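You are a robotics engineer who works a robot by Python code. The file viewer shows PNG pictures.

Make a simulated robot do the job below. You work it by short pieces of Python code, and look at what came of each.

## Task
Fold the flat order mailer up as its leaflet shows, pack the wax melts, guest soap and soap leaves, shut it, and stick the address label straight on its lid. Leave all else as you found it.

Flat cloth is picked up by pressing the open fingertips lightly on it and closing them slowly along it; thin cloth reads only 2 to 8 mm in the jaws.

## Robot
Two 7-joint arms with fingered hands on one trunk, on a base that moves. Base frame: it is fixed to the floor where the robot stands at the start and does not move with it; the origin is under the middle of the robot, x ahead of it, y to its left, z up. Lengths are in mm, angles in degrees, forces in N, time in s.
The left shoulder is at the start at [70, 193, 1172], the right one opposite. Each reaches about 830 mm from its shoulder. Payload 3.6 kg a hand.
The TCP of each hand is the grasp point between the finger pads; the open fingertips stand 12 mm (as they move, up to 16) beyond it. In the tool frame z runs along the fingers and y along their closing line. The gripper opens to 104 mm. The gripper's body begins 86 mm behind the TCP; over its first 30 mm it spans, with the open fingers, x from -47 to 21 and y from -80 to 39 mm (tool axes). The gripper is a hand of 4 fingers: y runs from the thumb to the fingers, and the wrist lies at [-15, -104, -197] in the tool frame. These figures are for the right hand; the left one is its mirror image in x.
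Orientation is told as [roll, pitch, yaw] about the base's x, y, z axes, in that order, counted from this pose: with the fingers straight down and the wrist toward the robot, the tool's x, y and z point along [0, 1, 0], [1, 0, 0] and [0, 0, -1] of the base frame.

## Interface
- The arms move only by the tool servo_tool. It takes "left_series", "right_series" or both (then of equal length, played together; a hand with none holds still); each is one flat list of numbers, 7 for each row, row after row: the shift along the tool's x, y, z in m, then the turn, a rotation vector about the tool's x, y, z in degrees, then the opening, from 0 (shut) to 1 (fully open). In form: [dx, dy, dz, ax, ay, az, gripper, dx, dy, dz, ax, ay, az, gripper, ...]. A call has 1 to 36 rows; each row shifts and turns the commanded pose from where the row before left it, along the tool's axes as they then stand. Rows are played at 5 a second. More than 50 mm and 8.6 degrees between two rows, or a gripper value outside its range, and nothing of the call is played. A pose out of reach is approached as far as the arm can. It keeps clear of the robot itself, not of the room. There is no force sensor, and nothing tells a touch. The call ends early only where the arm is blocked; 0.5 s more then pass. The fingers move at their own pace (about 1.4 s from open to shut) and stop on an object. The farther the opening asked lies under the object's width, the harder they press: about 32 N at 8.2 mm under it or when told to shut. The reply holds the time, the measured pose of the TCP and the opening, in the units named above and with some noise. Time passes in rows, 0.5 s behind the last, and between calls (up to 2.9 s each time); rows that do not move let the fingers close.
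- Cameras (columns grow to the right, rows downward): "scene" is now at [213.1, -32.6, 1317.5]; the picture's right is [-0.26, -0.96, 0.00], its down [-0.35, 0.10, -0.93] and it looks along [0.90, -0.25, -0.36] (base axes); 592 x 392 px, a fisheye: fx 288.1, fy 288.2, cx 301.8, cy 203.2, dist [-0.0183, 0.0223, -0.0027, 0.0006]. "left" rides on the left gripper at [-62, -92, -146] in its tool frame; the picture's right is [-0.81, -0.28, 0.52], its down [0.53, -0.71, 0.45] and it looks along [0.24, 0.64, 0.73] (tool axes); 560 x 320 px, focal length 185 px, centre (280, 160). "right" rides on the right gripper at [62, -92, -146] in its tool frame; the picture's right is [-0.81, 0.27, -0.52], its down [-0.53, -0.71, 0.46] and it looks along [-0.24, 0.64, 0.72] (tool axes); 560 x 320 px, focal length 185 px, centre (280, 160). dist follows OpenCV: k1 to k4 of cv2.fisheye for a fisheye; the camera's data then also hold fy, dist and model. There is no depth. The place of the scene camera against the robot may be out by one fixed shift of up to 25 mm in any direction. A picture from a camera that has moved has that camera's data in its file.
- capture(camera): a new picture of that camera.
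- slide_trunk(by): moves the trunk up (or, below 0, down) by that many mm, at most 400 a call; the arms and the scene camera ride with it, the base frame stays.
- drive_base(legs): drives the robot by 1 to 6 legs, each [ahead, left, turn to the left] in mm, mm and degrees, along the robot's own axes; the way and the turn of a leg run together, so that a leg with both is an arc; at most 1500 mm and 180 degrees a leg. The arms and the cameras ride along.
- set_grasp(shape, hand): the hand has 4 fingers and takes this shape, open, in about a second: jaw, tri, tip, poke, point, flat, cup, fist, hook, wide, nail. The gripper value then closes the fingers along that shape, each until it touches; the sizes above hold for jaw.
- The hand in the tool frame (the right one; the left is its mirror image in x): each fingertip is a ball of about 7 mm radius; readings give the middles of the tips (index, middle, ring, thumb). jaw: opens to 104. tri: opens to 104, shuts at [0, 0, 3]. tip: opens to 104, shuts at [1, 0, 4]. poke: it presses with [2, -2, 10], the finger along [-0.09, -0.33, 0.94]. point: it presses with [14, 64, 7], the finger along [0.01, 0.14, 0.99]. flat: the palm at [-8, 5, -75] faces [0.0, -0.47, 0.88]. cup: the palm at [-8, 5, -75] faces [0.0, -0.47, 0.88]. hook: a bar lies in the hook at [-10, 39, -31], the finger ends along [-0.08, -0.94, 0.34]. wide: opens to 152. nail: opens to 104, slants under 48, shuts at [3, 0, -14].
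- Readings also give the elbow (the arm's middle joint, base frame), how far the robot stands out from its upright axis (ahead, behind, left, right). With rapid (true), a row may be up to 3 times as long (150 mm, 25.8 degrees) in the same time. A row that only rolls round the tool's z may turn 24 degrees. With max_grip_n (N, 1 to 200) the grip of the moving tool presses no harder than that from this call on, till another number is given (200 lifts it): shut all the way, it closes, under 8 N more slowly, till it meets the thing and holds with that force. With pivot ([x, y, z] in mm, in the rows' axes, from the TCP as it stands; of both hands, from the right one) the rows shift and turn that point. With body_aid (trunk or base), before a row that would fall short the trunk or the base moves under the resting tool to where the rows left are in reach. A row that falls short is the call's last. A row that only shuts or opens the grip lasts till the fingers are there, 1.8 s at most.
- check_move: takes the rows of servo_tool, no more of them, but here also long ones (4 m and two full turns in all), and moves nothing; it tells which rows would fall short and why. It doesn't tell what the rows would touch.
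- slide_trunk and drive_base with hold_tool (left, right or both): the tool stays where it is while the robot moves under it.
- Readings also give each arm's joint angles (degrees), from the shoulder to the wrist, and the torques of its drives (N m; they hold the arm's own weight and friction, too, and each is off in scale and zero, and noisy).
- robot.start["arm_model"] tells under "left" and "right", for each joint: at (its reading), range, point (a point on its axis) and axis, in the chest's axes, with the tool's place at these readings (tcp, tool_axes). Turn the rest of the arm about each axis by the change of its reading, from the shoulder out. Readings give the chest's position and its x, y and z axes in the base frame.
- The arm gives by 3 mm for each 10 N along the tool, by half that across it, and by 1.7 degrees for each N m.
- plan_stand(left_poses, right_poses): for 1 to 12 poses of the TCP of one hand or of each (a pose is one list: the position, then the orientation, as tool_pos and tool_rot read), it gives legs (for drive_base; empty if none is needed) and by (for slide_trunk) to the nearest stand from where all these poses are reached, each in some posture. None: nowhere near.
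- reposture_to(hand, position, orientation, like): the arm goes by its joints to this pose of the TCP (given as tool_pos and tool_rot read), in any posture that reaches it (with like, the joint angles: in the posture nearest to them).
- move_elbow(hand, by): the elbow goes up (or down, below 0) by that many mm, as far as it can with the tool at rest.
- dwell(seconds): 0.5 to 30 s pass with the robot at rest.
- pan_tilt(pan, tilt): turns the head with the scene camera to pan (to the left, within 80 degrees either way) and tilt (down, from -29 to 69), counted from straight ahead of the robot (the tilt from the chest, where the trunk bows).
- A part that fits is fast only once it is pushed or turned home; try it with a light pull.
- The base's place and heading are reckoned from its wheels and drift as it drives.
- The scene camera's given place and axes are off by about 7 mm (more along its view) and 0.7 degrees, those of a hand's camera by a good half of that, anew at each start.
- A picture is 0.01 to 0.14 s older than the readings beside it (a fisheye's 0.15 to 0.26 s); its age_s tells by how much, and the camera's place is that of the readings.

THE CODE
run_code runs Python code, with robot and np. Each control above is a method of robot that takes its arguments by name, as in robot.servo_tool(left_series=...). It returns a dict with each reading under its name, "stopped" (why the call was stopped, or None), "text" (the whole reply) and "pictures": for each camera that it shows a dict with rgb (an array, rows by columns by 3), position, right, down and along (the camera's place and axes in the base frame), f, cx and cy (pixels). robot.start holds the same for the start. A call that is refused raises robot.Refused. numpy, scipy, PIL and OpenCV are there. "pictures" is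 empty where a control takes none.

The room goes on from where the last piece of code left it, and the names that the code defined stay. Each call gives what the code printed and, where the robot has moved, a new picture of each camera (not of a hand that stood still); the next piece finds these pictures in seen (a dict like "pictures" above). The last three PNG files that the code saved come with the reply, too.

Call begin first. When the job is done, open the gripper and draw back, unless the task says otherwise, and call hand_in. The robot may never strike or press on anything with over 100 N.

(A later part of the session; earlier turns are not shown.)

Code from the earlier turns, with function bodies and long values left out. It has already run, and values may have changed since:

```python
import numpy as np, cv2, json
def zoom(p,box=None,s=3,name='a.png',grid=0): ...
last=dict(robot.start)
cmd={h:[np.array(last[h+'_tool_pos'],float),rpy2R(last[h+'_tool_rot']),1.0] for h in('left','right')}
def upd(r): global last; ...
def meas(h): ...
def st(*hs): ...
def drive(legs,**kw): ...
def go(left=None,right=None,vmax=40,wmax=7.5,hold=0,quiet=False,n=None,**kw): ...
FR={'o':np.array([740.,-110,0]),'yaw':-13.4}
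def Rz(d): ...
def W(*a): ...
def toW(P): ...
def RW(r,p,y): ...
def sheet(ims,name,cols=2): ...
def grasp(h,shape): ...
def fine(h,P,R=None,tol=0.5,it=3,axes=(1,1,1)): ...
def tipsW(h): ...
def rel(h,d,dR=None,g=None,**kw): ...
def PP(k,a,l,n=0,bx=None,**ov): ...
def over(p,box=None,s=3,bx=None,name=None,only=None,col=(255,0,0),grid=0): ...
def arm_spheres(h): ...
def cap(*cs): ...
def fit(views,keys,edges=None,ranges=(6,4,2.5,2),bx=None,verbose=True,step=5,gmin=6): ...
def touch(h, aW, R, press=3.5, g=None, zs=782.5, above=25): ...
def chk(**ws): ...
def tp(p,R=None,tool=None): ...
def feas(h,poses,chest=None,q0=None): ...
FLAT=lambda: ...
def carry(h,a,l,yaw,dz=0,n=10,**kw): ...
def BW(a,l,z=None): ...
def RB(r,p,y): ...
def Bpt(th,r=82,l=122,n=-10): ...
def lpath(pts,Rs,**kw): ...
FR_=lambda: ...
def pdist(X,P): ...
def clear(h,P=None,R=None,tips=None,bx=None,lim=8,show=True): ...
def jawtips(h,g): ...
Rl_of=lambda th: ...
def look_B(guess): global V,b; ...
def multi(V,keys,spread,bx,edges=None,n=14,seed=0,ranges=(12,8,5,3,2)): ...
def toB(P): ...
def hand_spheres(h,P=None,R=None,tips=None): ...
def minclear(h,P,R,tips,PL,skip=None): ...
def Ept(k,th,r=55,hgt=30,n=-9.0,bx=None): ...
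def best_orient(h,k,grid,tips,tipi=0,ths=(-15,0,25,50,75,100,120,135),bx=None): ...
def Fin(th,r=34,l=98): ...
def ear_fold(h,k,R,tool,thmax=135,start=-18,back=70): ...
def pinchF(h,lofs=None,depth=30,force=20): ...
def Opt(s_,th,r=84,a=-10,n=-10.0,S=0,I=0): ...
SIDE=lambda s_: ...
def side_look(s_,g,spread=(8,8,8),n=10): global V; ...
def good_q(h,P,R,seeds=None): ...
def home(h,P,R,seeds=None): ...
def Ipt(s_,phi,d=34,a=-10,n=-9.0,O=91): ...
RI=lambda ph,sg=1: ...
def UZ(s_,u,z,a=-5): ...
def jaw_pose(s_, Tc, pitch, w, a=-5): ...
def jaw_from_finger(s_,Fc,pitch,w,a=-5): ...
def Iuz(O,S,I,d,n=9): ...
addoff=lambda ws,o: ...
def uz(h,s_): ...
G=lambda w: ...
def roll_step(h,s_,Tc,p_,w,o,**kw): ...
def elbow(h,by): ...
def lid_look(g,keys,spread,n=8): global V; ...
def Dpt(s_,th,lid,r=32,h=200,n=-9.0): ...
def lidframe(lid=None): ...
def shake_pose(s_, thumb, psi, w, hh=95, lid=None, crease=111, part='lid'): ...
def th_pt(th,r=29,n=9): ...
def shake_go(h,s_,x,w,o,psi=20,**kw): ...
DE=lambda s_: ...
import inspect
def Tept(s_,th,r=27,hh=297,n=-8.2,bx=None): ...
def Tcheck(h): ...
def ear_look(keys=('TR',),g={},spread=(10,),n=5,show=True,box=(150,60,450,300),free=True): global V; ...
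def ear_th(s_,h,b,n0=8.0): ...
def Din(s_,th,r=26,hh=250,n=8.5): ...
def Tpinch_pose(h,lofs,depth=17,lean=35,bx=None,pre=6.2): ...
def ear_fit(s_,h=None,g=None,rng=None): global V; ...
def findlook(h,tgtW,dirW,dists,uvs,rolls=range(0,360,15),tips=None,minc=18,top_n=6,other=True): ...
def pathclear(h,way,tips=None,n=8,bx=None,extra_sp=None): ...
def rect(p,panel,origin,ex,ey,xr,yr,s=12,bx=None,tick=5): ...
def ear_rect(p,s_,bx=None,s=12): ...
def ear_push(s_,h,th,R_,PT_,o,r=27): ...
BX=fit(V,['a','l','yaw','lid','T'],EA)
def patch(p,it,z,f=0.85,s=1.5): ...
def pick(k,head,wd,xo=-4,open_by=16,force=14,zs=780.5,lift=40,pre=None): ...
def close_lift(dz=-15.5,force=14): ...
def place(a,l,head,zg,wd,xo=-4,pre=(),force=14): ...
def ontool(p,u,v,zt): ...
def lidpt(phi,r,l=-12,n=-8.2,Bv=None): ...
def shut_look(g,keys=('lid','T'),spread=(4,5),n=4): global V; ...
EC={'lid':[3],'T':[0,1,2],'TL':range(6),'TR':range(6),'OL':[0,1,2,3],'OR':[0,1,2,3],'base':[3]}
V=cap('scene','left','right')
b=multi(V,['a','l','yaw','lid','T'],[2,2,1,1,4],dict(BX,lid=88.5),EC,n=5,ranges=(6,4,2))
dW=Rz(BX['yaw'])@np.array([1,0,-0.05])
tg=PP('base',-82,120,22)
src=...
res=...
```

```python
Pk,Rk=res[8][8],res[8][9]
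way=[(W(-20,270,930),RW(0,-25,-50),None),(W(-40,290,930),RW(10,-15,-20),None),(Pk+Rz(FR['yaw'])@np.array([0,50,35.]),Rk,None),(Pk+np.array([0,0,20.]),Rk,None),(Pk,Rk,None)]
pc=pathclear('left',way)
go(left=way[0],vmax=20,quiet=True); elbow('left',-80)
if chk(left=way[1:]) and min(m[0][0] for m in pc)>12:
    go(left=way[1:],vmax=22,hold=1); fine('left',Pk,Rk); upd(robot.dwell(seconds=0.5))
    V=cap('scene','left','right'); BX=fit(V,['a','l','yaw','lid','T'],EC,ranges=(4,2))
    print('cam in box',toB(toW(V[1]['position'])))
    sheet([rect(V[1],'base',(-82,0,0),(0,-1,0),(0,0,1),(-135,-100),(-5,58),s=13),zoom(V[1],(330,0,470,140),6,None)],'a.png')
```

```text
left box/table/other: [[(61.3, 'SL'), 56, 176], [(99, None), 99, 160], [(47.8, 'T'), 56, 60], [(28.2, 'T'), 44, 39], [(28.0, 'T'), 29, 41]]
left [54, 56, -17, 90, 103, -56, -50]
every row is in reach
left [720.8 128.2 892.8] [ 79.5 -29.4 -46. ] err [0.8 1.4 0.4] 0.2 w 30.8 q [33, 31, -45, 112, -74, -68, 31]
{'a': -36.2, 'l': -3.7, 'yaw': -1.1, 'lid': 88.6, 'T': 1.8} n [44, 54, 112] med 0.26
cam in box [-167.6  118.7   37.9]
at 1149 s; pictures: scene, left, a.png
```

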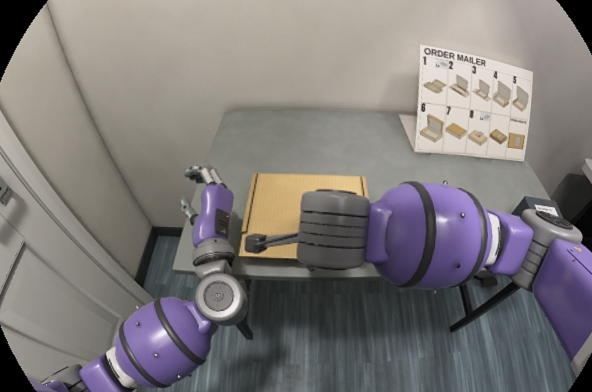

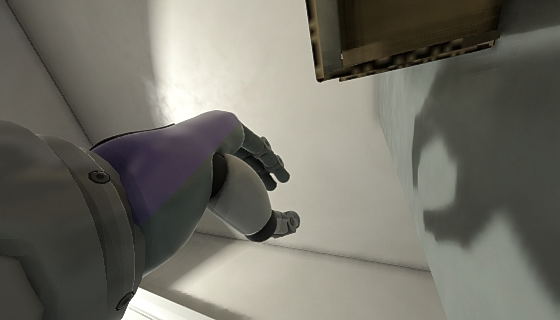

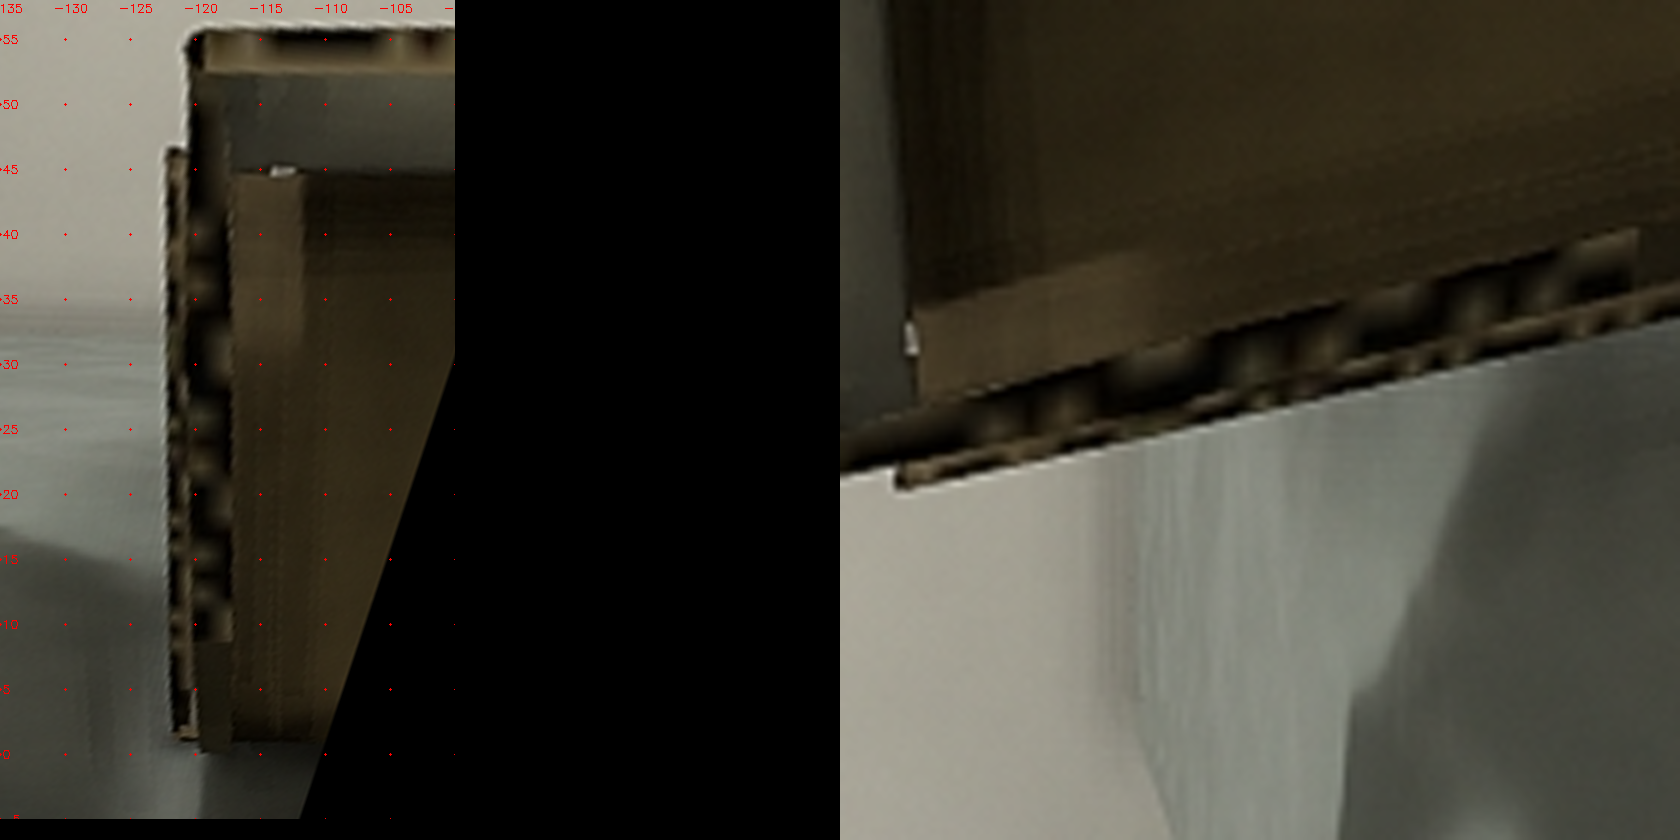

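```python
BX.update(a=-37.5,l=-4.0,yaw=-1.2,lid=89,T=-2)
Rh=RB(0,0,-55); ph=BW(-25,62)
way=[(Pk+np.array([0,0,20.]),Rk,None),(Pk+Rz(FR['yaw'])@np.array([0,50,35.]),Rk,None),(W(-40,290,930),RW(10,-15,-20),0.45),(W(-40,180,900),Rh,0.45),(W(ph[0],ph[1],875),Rh,0.45),(W(ph[0],ph[1],850),Rh,0.45)]
pc=pathclear('left',way); print(feas('left',[w[:2] for w in way]))
assert chk(left=way) and min(m[2] for m in pc)>15
go(left=way[:-1],vmax=22,hold=1,quiet=True)
touch('left',ph[:2],Rh,7,zs=830.2,above=15); st()
```

```text
left box/table/other: [[(28.7, 'T'), 32, 39], [(29.0, 'T'), 45, 41], [(62.5, 'T'), 81, 59], [(68.8, 'SL'), 99, 147], [(32.8, 'lid'), 83, 34], [(7.8, 'lid'), 58, 33]]
[(0.0, [33, 31, -44, 116, -72, -68, 27]), (0.0, [31, 40, -39, 120, -67, -66, 30]), (0.0, [44, 60, -15, 118, 44, -57, 14]), (0.0, [67, 41, -28, 97, 71, -80, -27]), (0.0, [67, 29, -37, 103, 56, -79, -12]), (0.0, [64, 29, -38, 101, 55, -76, -14])]
every row is in reach
left touch [-60.4  58.4 840.4] tips z [836.6 836.6 841.5 837.3]
left [692.7 -25.1 840.4] [  0.2  -0.5 -68.6] err [ 2.  -1.2  3.3] 0.6 w 46.1 q [69, 34, -47, 100, 59, -68, -11]
right [600.3 -74.3 839.8] [  0.   -0.3 -13.7] err [ 0.9 -0.5  1.6] 0.3 w 71.1 q [84, 26, -83, 120, 22, -98, 86]
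at 1157 s; pictures: scene, left
```

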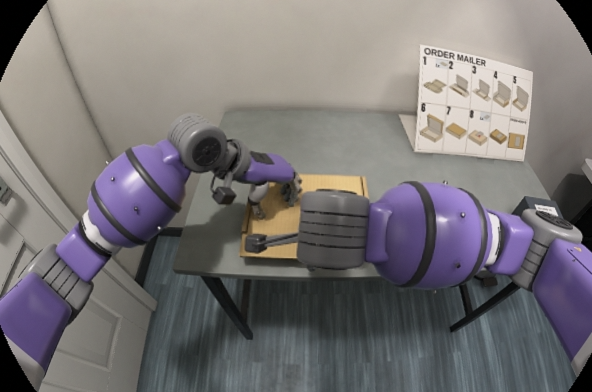

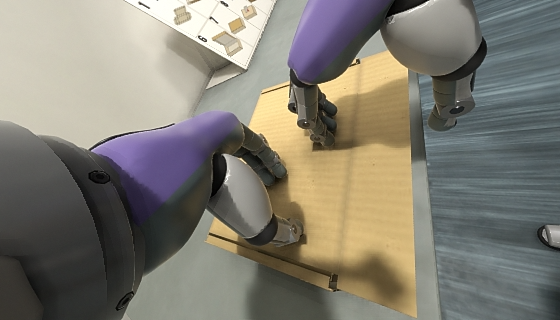

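```python
rel('right',(0,0,25),vmax=8)
way=[(W(-90,-150,900),RW(0,0,5),0.3),(W(-40,-290,930),RW(-10,-15,20),0.3)]
pathclear('right',way); assert chk(right=way); go(right=way,vmax=22,hold=1)
tg=PP('base',-82,-119.5,22)
res=findlook('right',tg,Rz(BX['yaw'])@np.array([1,0,-0.15]),(90,),((160,60),(150,75)),rolls=range(0,360,10),minc=14,seed=[33,31,-45,112,-74,-68,31],top_n=8)
```

```text
right box/table/other: [[(26.1, 'lid'), 76, 42], [(69.6, 'SR'), 99, 160]]
every row is in reach
right [ 638.4 -370.   928.7] [ -9.8 -14.8   7.1] err [ 0.6 -0.3 -1.3] 0.5 w 31.3 q [88, 76, -71, 119, 40, -44, 40]
-21 (90, (150, 75), 310, 34, 33.2, 144, [32, 30, -47, 113, -78, -69, 32]) [ -74.5 -211.4  897. ] [-80.9 -31.4  23.5]
-20 (90, (160, 60), 310, 34, 32.7, 151, [32, 29, -45, 113, -76, -71, 30]) [ -78.3 -222.   890.2] [-78.5 -30.3  18.4]
-13 (90, (150, 75), 320, 34, 33.3, 162, [30, 30, -44, 113, -75, -69, 40]) [ -77.3 -227.2  880.3] [-70.9 -36.9  16.4]
-10 (90, (150, 75), 300, 34, 33.0, 126, [34, 30, -49, 113, -80, -67, 24]) [ -72.1 -192.9  910.8] [-89.5 -25.1  29.1]
-9 (90, (160, 60), 320, 35, 32.9, 167, [30, 29, -42, 113, -72, -72, 38]) [ -81.4 -236.4  871.8] [-68.1 -35.   11.3]
-9 (90, (160, 60), 300, 34, 32.6, 134, [34, 29, -48, 112, -79, -70, 22]) [ -75.6 -204.6  905.9] [-87.6 -24.6  24.1]
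1 (90, (150, 75), 330, 35, 33.0, 178, [28, 30, -41, 113, -72, -70, 49]) [ -80.5 -239.8  861.2] [-59.4 -41.2   7.7]
4 (90, (160, 60), 290, 34, 32.6, 116, [36, 28, -51, 111, -82, -68, 14]) [ -73.3 -184.7  918.3] [-95.7 -18.3  28.6]
at 1162 s; pictures: scene, right
```

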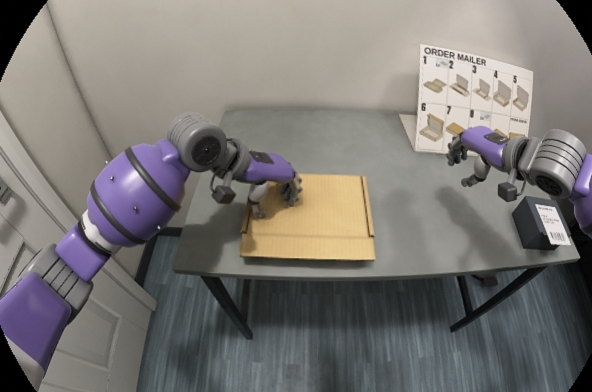

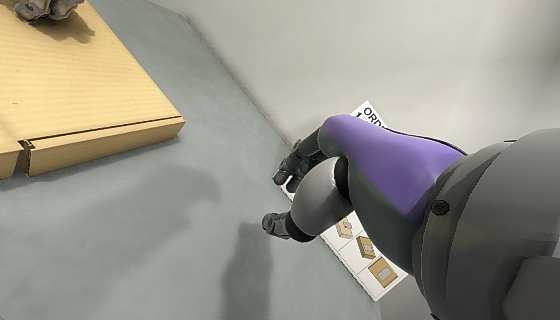

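```python
elbow('right',-110)
V=cap('scene','left','right'); BX=fit(V,['a','l','yaw','lid','T'],EC,ranges=(5,3,2))
Pk,Rk=res[1][8],res[1][9]
way=[(Pk+Rz(FR['yaw'])@np.array([0,-50,35.]),Rk,None),(Pk+np.array([0,0,20.]),Rk,None),(Pk,Rk,None)]
pc=pathclear('right',way)
assert chk(right=way) and min(m[0][0] for m in pc)>12
go(right=way,vmax=22,hold=1); fine('right',Pk,Rk); upd(robot.dwell(seconds=0.5))
V=cap('scene','left','right')
print('cam in box',toB(toW(V[2]['position'])))
sheet([rect(V[2],'base',(-82,0,0),(0,-1,0),(0,0,1),(100,135),(-5,58),s=13),zoom(V[2],(60,0,260,120),5,None)],'a.png')
```

```text
right [47, 59, -18, 119, 42, -59, 17]
{'a': -36.7, 'l': -3.8, 'yaw': -1.3, 'lid': 89.7, 'T': -1.1} n [148, 145, 148] med 0.25
right box/table/other: [[(50.6, 'T'), 60, 201], [(32.3, 'T'), 48, 152], [(31.8, 'T'), 34, 151]]
every row is in reach
right [ 615.1 -295.8  889. ] [-78.3 -30.4  17.9] err [ 0.1 -0.7 -1.2] 0.4 w 31.3 q [32, 29, -46, 112, -76, -72, 30]
cam in box [-170.  -118.2   34.8]
at 1170 s; pictures: scene, right, a.png
```

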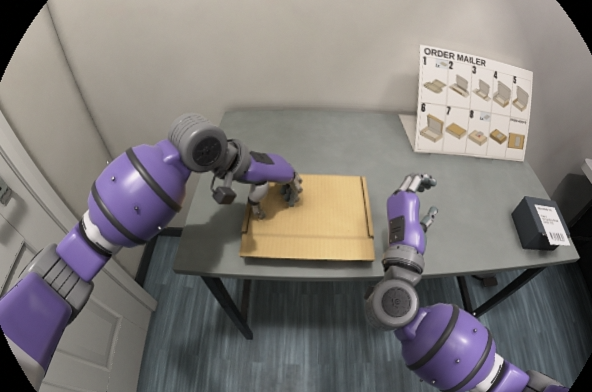

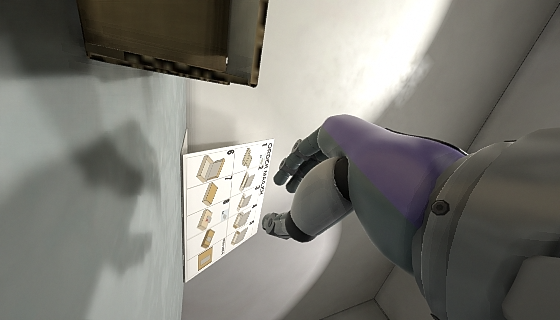

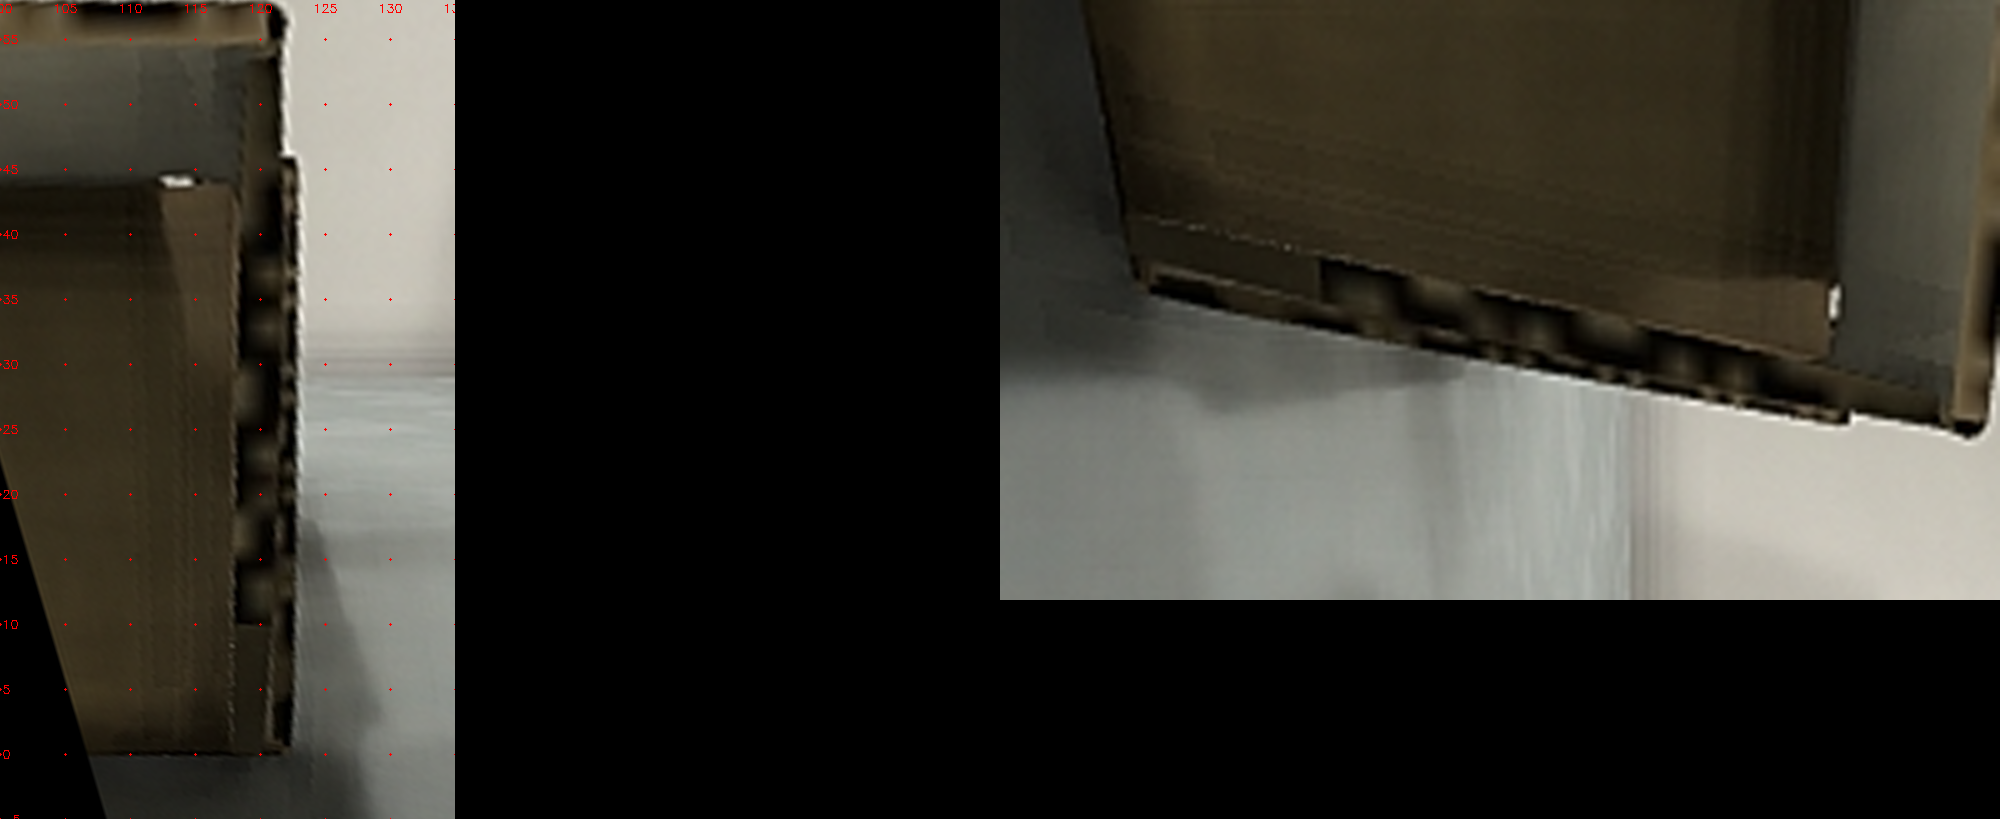

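```python
way=[(Pk+np.array([0,0,20.]),Rk,None),(Pk+Rz(FR['yaw'])@np.array([0,-50,35.]),Rk,None),(W(-30,-250,930),RW(-15,-25,15),None)]
pathclear('right',way); assert chk(right=way); go(right=way,vmax=22,quiet=True)
cl=[cmd['left'][0].copy(),cmd['left'][1].copy(),cmd['left'][2]]; m0=meas('left')[0]
drive([[-105,0,0]],hold_tool='left'); print('left moved',meas('left')[0]-m0); st()
grasp('right','poke'); upd(robot.dwell(seconds=0.8)); print(last['right_fingertips'])
V=cap('scene','left','right'); BX=fit(V,['a','l','yaw','lid','T'],EC,ranges=(5,3,2))
def Tpt(th,r=32,l=-40,n=-8.0): return PP('T',284+r,l,n,T=th)
tk=last['right_fingertips']; PK=np.array(tk[0])
for rpy in((0,-45,10),(0,-50,10),(0,-55,10)):
    R=RB(*rpy); print(rpy)
    for th in(0,30,60,92):
        w=tp(Tpt(th),R,PK); sp=hand_spheres('right',w[0],R,tk); so=np.vstack([hand_spheres('left'),arm_spheres('left')])
        print('  ',th,clear('right',w[0],R,tk,bx=dict(BX,T=th),show=False,lim=9),round((np.linalg.norm(sp[:,None,:3]-so[None,:,:3],axis=2)-sp[:,None,3]-so[None,:,3]).min()),feas('right',[w[:2]]))
```

```text
right box/table/other: [[(31.7, 'T'), 36, 151], [(32.5, 'T'), 49, 158], [(57.4, 'T'), 78, 202]]
every row is in reach
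base [67.2, 46.4, -12.4] [691.0, 260.0, 364.0, 494.0]
left moved [ 1.1 -1.6 -0.3]
left [694.1 -26.9 840.2] [  0.2  -0.4 -68.7] err [0. 0. 0.] 0.0 w 47.9 q [81, 21, -47, 68, 65, -66, -29]
right [ 555.3 -311.9  931.6] [-15.2 -25.1   2.7] err [0. 0. 0.] 0.0 w 31.3 q [42, 47, -20, 125, 14, -62, 27]
[[1.7, 1.2, 2.9], [-8.1, -4.2, -47.0], [-24.5, -6.9, -54.5], [6.2, -2.5, -41.0]]
{'a': -37.2, 'l': -4.9, 'yaw': -1.3, 'lid': 89.3, 'T': -1.1} n [151, 146, 195] med 0.27
(0, -45, 10)
   0 {'T': (0, [2, 1, 3])} 111 [(0.0, [22, 3, -23, 111, -34, -27, 34])]
   30 {'T': (0, [2, 1, 3])} 111 [(0.0, [19, -1, -19, 108, -31, -21, 27])]
   60 {'T': (0, [2, 1, 3])} 104 [(0.0, [20, -4, -16, 104, -28, -17, 21])]
   92 {'base': (9, [2, 1, 3]), 'F': (0, [2, 14, -11]), 'lid': (2, [2, 17, -18]), 'T': (-1, [2, 14, -11]), 'table': (9, [2, 1, 3])} 94 [(0.0, [22, -6, -15, 100, -25, -15, 19])]
(0, -50, 10)
   0 {'T': (0, [2, 1, 3])} 112 [(0.0, [17, -7, -15, 109, -24, -13, 15])]
   30 {'T': (0, [2, 1, 3])} 112 [(0.0, [16, -8, -13, 105, -21, -9, 10])]
   60 {'T': (0, [2, 1, 3])} 106 [(0.0, [18, -9, -12, 101, -18, -6, 7])]
   92 {'base': (9, [2, 1, 3]), 'F': (1, [2, 1, 3]), 'lid': (4, [2, 17, -18]), 'T': (0, [2, 1, 3]), 'table': (5, [3, -31, -34])} 95 [(0.0, [21, -9, -10, 97, -16, -4, 5])]
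(0, -55, 10)
   0 {'T': (0, [2, 1, 3])} 112 [(0.0, [15, -9, -12, 106, -15, -3, 3])]
   30 {'T': (0, [2, 1, 3])} 113 [(0.0, [15, -10, -11, 102, -12, 0, 0])]
   60 {'T': (0, [2, 1, 3])} 107 [(0.0, [17, -10, -10, 98, -10, 3, -2])]
   92 {'base': (9, [2, 1, 3]), 'F': (1, [2, 1, 3]), 'lid': (6, [-25, 31, -30]), 'T': (0, [2, 1, 3]), 'table': (-2, [1, -40, -44])} 96 [(0.0, [21, -10, -10, 93, -8, 4, -3])]
at 1179 s; pictures: scene, right
```

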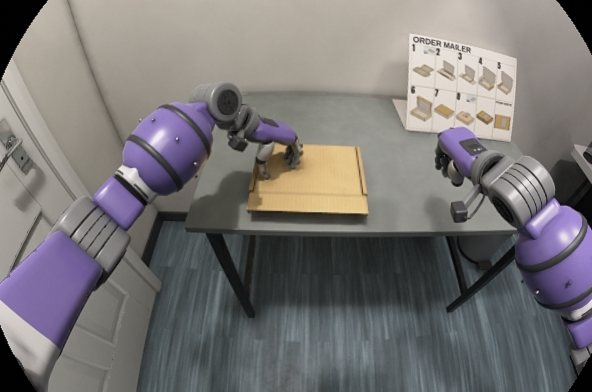

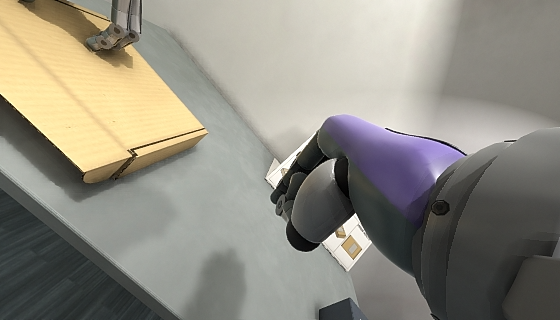

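```python
z0=meas('left')[0].copy(); rel('left',(0,0,-5),vmax=2,hold=2); print('left gave',meas('left')[0]-z0, last['left_fingertips'])
Rt=RB(0,-46,18); LT=12
Tp=lambda th,r=31,n=-8.0: tp(Tpt(th,r=r,l=LT,n=n),Rt,PK)
way=[(W(-150,-140,900),RB(0,-40,18),None),Tp(0,n=-45),Tp(0,n=-16)]
arc=[Tp(th) for th in range(0,93,10)]
pathclear('right',way); print(feas('right',[w[:2] for w in way+arc[::3]])); assert chk(right=way+arc)
go(right=way,vmax=20,hold=1,quiet=True); fine('right',way[-1][0],Rt); oR=cmd['right'][0]-way[-1][0]; st('right')
go(right=addoff([Tp(th) for th in(0,6,12,18,25)],oR),vmax=2.5,hold=3); print(last['right_fingertips'][0])
V=cap('scene','left','right'); b=multi(V,['a','l','yaw','lid','T'],[1,1,.5,1,8],dict(BX,T=22),EC,n=5,ranges=(6,4,2)); BX.update(b)
sheet([over(V[0],(230,130,390,240),4),over(V[1],(290,160,460,320),3),over(V[2],(60,20,380,240),2),zoom(V[0],(230,130,390,240),4,None)],'a.png')
```

```text
left gave [-0.2 -0.4  1.2] [[-5.9, 31.2, 3.9], [10.8, 30.6, 4.3], [26.6, 30.5, -0.7], [-0.4, -31.6, 3.1]]
right box/table/other: [[(63.4, 'TR'), 99, 171], [(36.4, 'T'), 86, 76], [(7.4, 'T'), 57, 78]]
[(0.0, [30, 34, -21, 124, 3, -38, 30]), (0.0, [28, 5, -30, 113, -25, -31, 27]), (0.0, [26, 4, -28, 108, -27, -25, 29]), (0.0, [25, 3, -28, 107, -28, -23, 29]), (0.0, [24, 2, -26, 104, -30, -20, 30]), (0.0, [25, 1, -25, 100, -31, -17, 30]), (0.0, [27, 0, -24, 96, -31, -15, 31])]
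every row is in reach
right [594.4 -56.9 843.9] [ -0.1 -45.9   4. ] err [ 1.4 -2.2 -2.7] 0.4 w 0.1 q [27, 6, -31, 108, -32, -27, 35]
right [594.5 -54.2 826.1] [ -0.1 -46.3   4. ] err [1.9 0.4 1.3] 0.5 w 0.1 q [25, 4, -29, 105, -34, -22, 36]
[1.7, 1.2, 2.9]
score 11074
{'a': -36.5, 'l': -5.2, 'yaw': -1.3, 'lid': 89.4, 'T': 14.6} n [132, 114, 104] med 0.27
at 1189 s; pictures: scene, right, a.png
```

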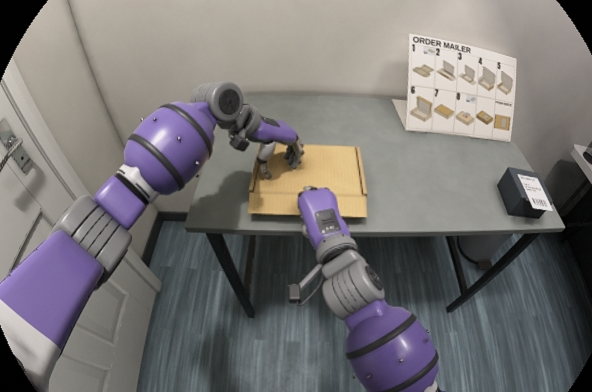

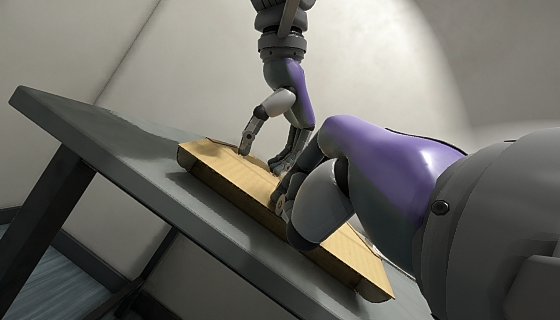

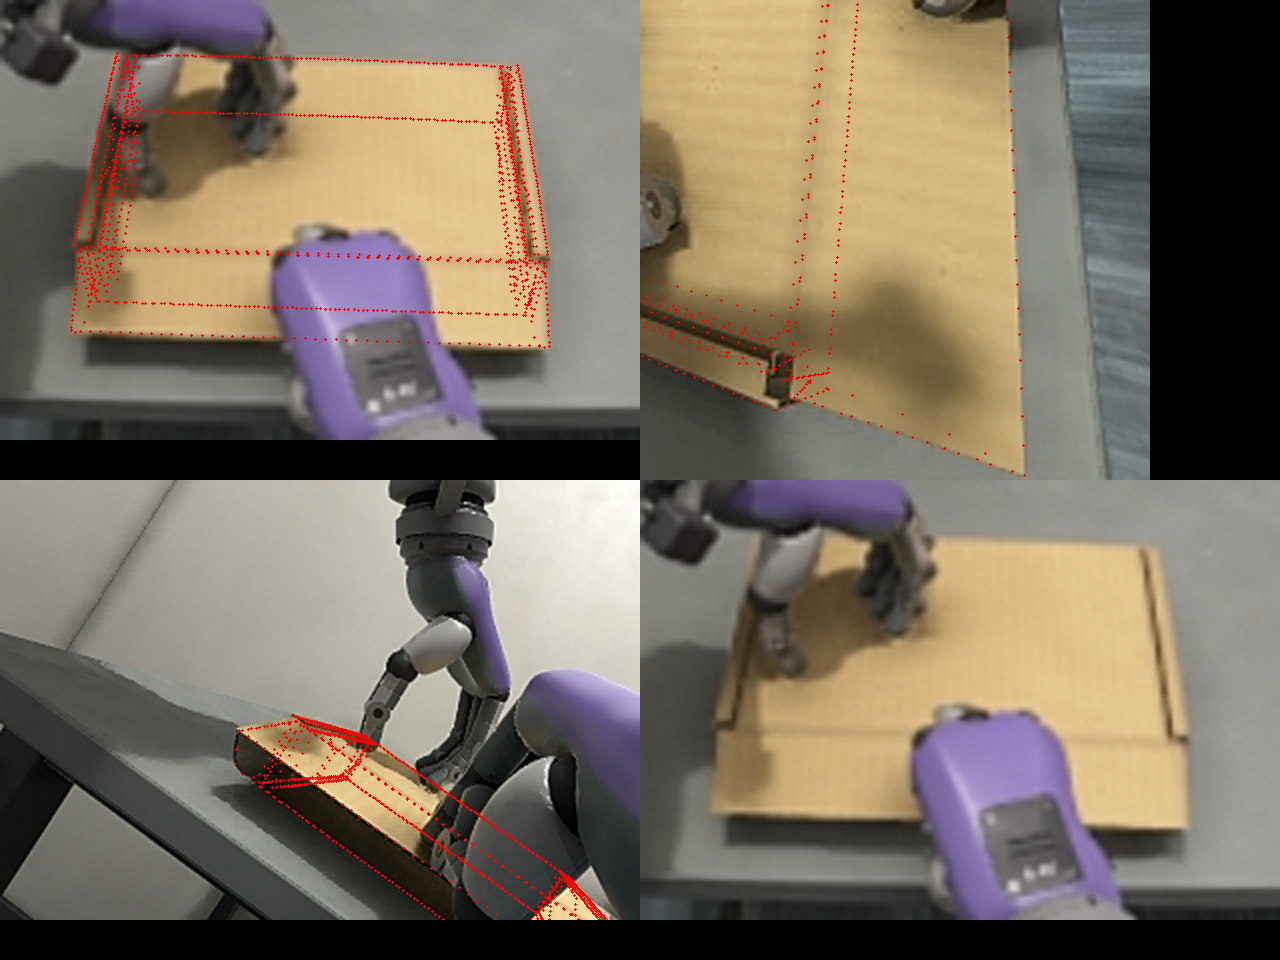

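```python
print(toB(tipsW('right')[0]), toB(Tpt(14.6,r=31,l=LT)), last['right_joint torques'] if 'right_joint torques' in last else [k for k in last if 'right' in k])
go(right=addoff([Tp(31)],oR),vmax=2,hold=3); print(last['right_fingertips'][0]); print(toB(tipsW('right')[0]))
V=cap('scene','left','right'); b=multi(V,['a','l','yaw','lid','T'],[1,1,.5,1,6],dict(BX,T=19),EC,n=5,ranges=(6,4,2)); BX.update(b)
sheet([zoom(V[1],(310,250,390,320),7,None),zoom(V[2],(165,125,245,195),7,None),zoom(V[2],(330,240,410,310),7,None),zoom(V[0],(330,170,390,225),9,None)],'a.png')
```

```text
[-111.6   13.9   42.7] [-112.8   12.    45.6] [3.66, -1.68, 0.07, 4.81, -0.17, -0.13, -0.16]
right [594.4 -55.6 824.2] [ -0.1 -46.4   4.1] err [ 0.3 -0.5  3. ] 0.5 w 0.1 q [25, 4, -28, 104, -35, -21, 36]
[1.7, 1.2, 2.9]
[-111.3   12.5   40.8]
score 11135
{'a': -36.9, 'l': -5.3, 'yaw': -1.4, 'lid': 89.5, 'T': 21.4} n [127, 118, 106] med 0.29
at 1191 s; pictures: scene, a.png
```

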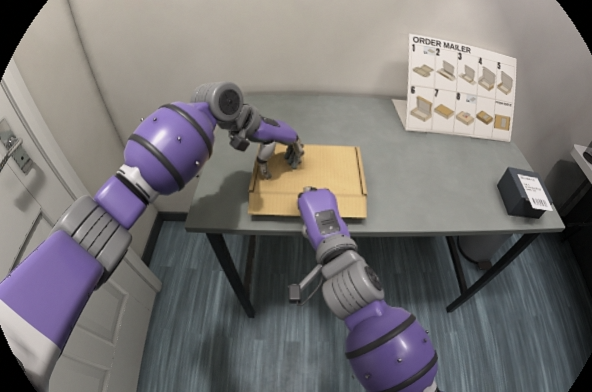

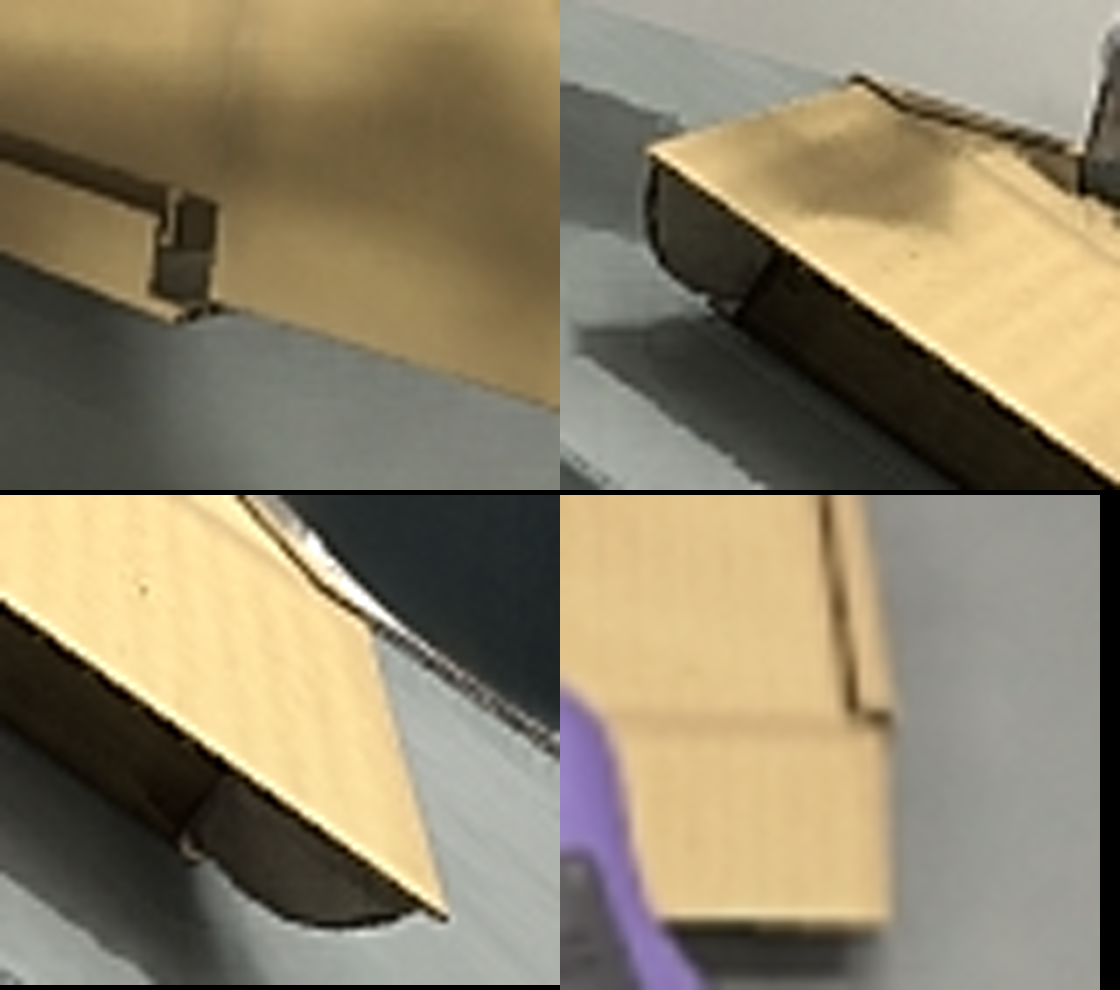

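```python
go(right=addoff([Tp(th) for th in(38,46,54,62,70)],oR),vmax=3,hold=3); print(last['right_fingertips'][0]); print(toB(tipsW('right')[0]))
V=cap('scene','left','right'); b=multi(V,['a','l','yaw','lid','T'],[2,2,.5,1,8],dict(BX,T=58),EC,n=5,ranges=(6,4,2)); BX.update(b)
sheet([over(V[1],(290,160,460,320),3),over(V[2],(130,90,450,310),2),zoom(V[1],(310,250,390,320),7,None),zoom(V[0],(230,130,390,240),4,None)],'a.png')
```

```text
right [605.  -58.  804.9] [ -0.2 -46.    4.1] err [-1.   0.1  1.3] 0.4 w 0.1 q [26, 2, -27, 99, -36, -17, 37]
[2.6, -1.0, 2.1]
[-102.3   13.    20.4]
score 10018
{'a': -32.6, 'l': -2.6, 'yaw': 0.5, 'lid': 89.2, 'T': 62.1} n [136, 118, 85] med 0.25
at 1194 s; pictures: scene, right, a.png
```

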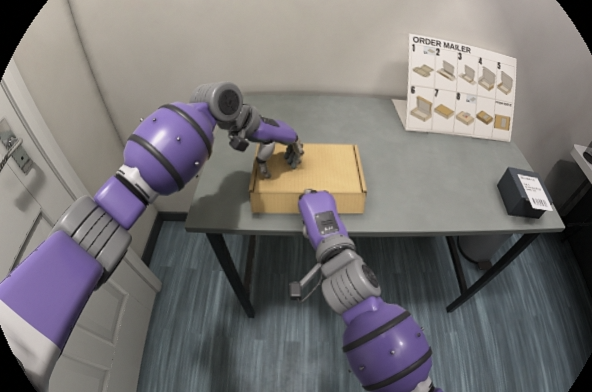

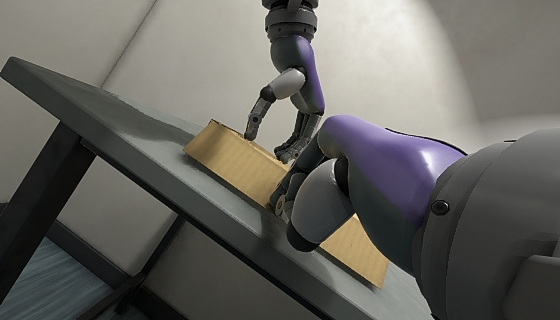

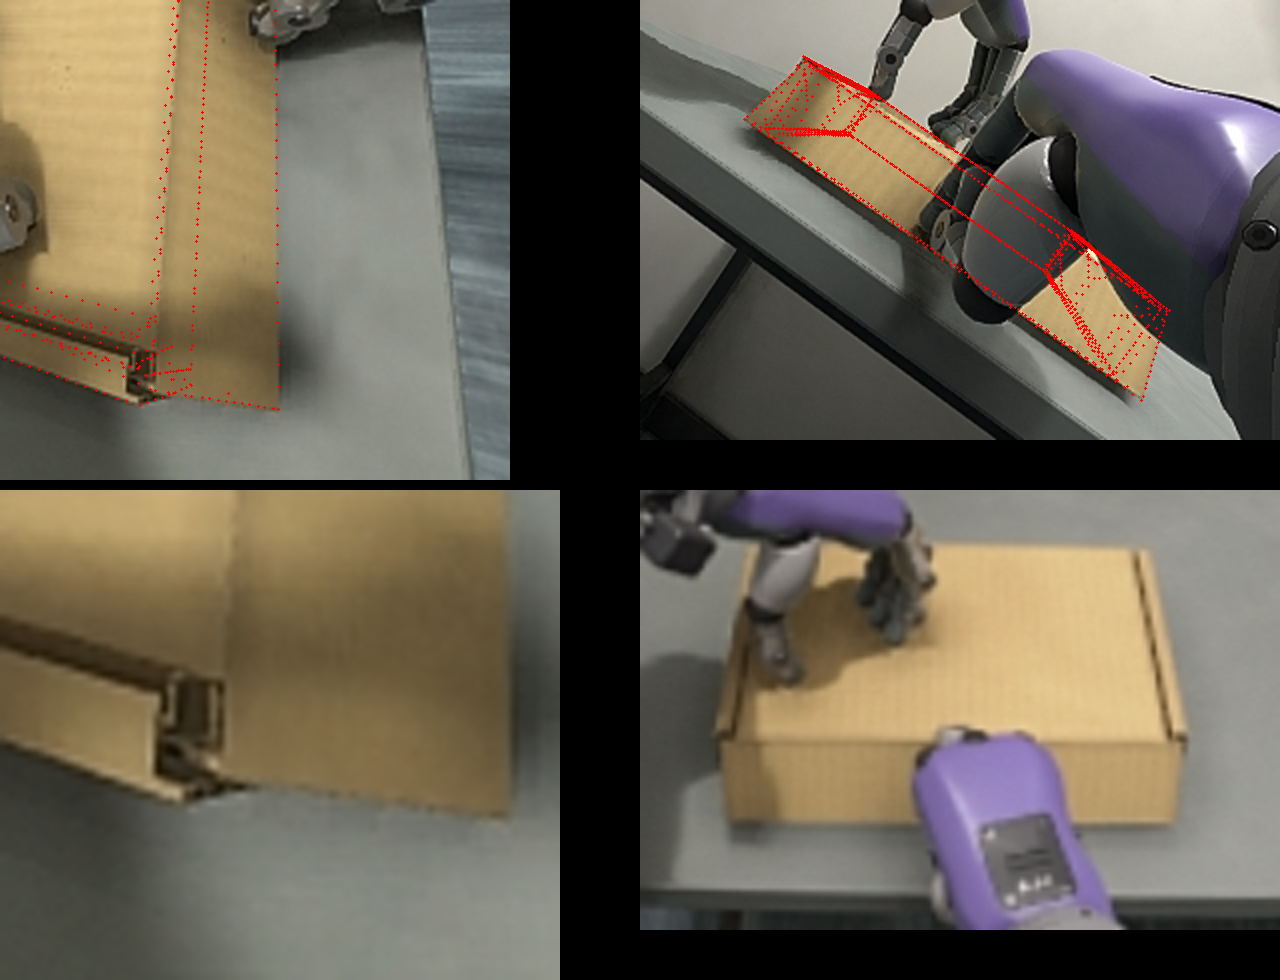

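```python
z0=meas('left')[0].copy(); rel('left',(0,0,-5),vmax=2,hold=2); print('left gave',meas('left')[0]-z0, last['left_fingertips'],last['left_joint torques'])
go(right=addoff([Tp(th,r=30,n=n_) for th,n_ in((70,-7),(78,-6),(85,-5),(90,-4))],oR),vmax=2.5,hold=3); print(last['right_fingertips'][0]); print(toB(tipsW('right')[0]))
V=cap('scene','left','right'); b=multi(V,['a','l','yaw','lid','T'],[3,2,1,1,6],dict(BX,T=86),EC,n=6,ranges=(6,4,2)); BX.update(b)
sheet([over(V[1],(270,160,440,320),3),over(V[2],(130,90,450,310),2),zoom(V[1],(290,250,370,320),7,None),zoom(V[0],(230,130,390,240),4,None)],'a.png')
```

```text
left gave [3.1 0.6 0.2] [[-5.5, 30.1, 3.9], [12.5, 29.9, 3.7], [26.6, 30.5, -0.7], [-0.7, -32.5, 3.1]] [7.88, -0.71, -0.55, 2.26, -0.05, -0.82, -0.1]
right [621.  -60.5 799.7] [ -0.1 -46.    4.1] err [-2.4  1.8 -1.4] 0.3 w 0.1 q [29, 1, -26, 95, -36, -16, 37]
[1.2, 0.9, 2.7]
[-88.   13.6  16.2]
score 10555
{'a': -28.5, 'l': -0.2, 'yaw': 2.8, 'lid': 89.7, 'T': 86.6} n [142, 119, 90] med 0.31
at 1198 s; pictures: scene, right, a.png
```

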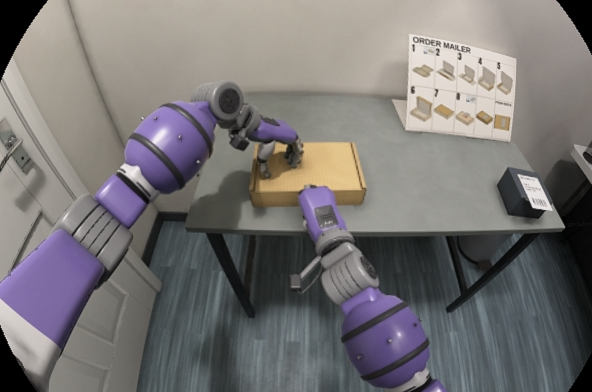

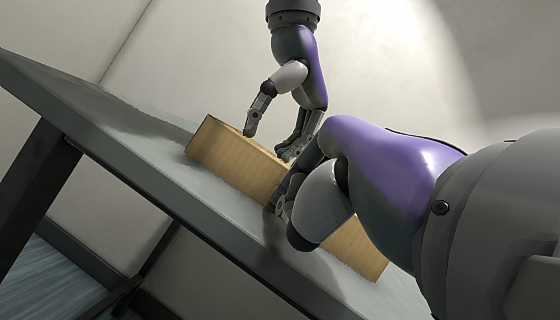

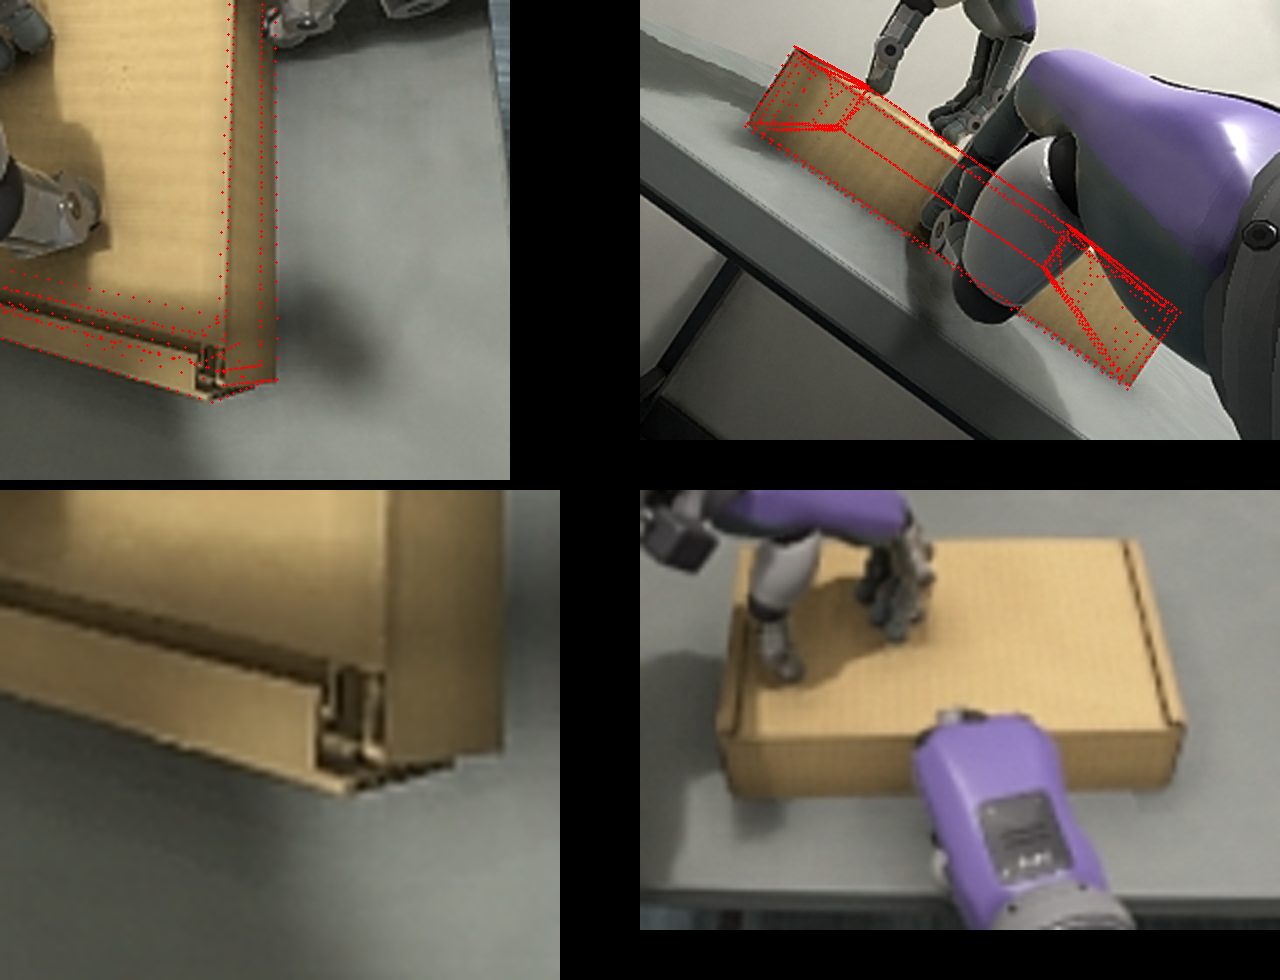

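```python
rel('right',Rz(BX['yaw'])@np.array([4,0,0]),vmax=1.5,hold=3); st('right'); print(last['right_fingertips'][0])
upd(robot.dwell(seconds=5))
V=cap('scene','left','right'); b=multi(V,['a','l','yaw','lid','T'],[3,2,1,1,3],dict(BX,T=89),EC,n=5,ranges=(5,3,2)); BX.update(b)
ims=[zoom(V[1],(290,240,370,310),7,None)]
rel('right',Rz(BX['yaw'])@np.array([-14,0,0]),vmax=2,hold=4); print(toB(tipsW('right')[0]))
V=cap('scene','left','right'); b=multi(V,['a','l','yaw','lid','T'],[3,2,1,1,8],dict(BX,T=84),EC,n=6,ranges=(6,4,2)); BX.update(b); print(toB(tipsW('right')[0]))
ims+=[zoom(V[1],(290,240,370,310),7,None),over(V[1],(270,160,440,320),3),over(V[2],(130,90,450,310),2)]; sheet(ims,'a.png')
```

```text
right [624.7 -63.1 801.4] [ -0.1 -46.    4. ] err [-2.7 -0.2  0.3] 0.4 w 0.1 q [30, 1, -26, 95, -35, -16, 37]
[1.2, 0.9, 2.7]
score 10677
{'a': -26.8, 'l': 1.0, 'yaw': 4.0, 'lid': 89.4, 'T': 91.7} n [140, 118, 87] med 0.29
[-100.4   16.6   17. ]
score 11354
{'a': -26.9, 'l': -0.1, 'yaw': 4.0, 'lid': 89.7, 'T': 90.9} n [145, 133, 93] med 0.26
[-100.2   17.7   17. ]
at 1207 s; pictures: scene, right, a.png
```

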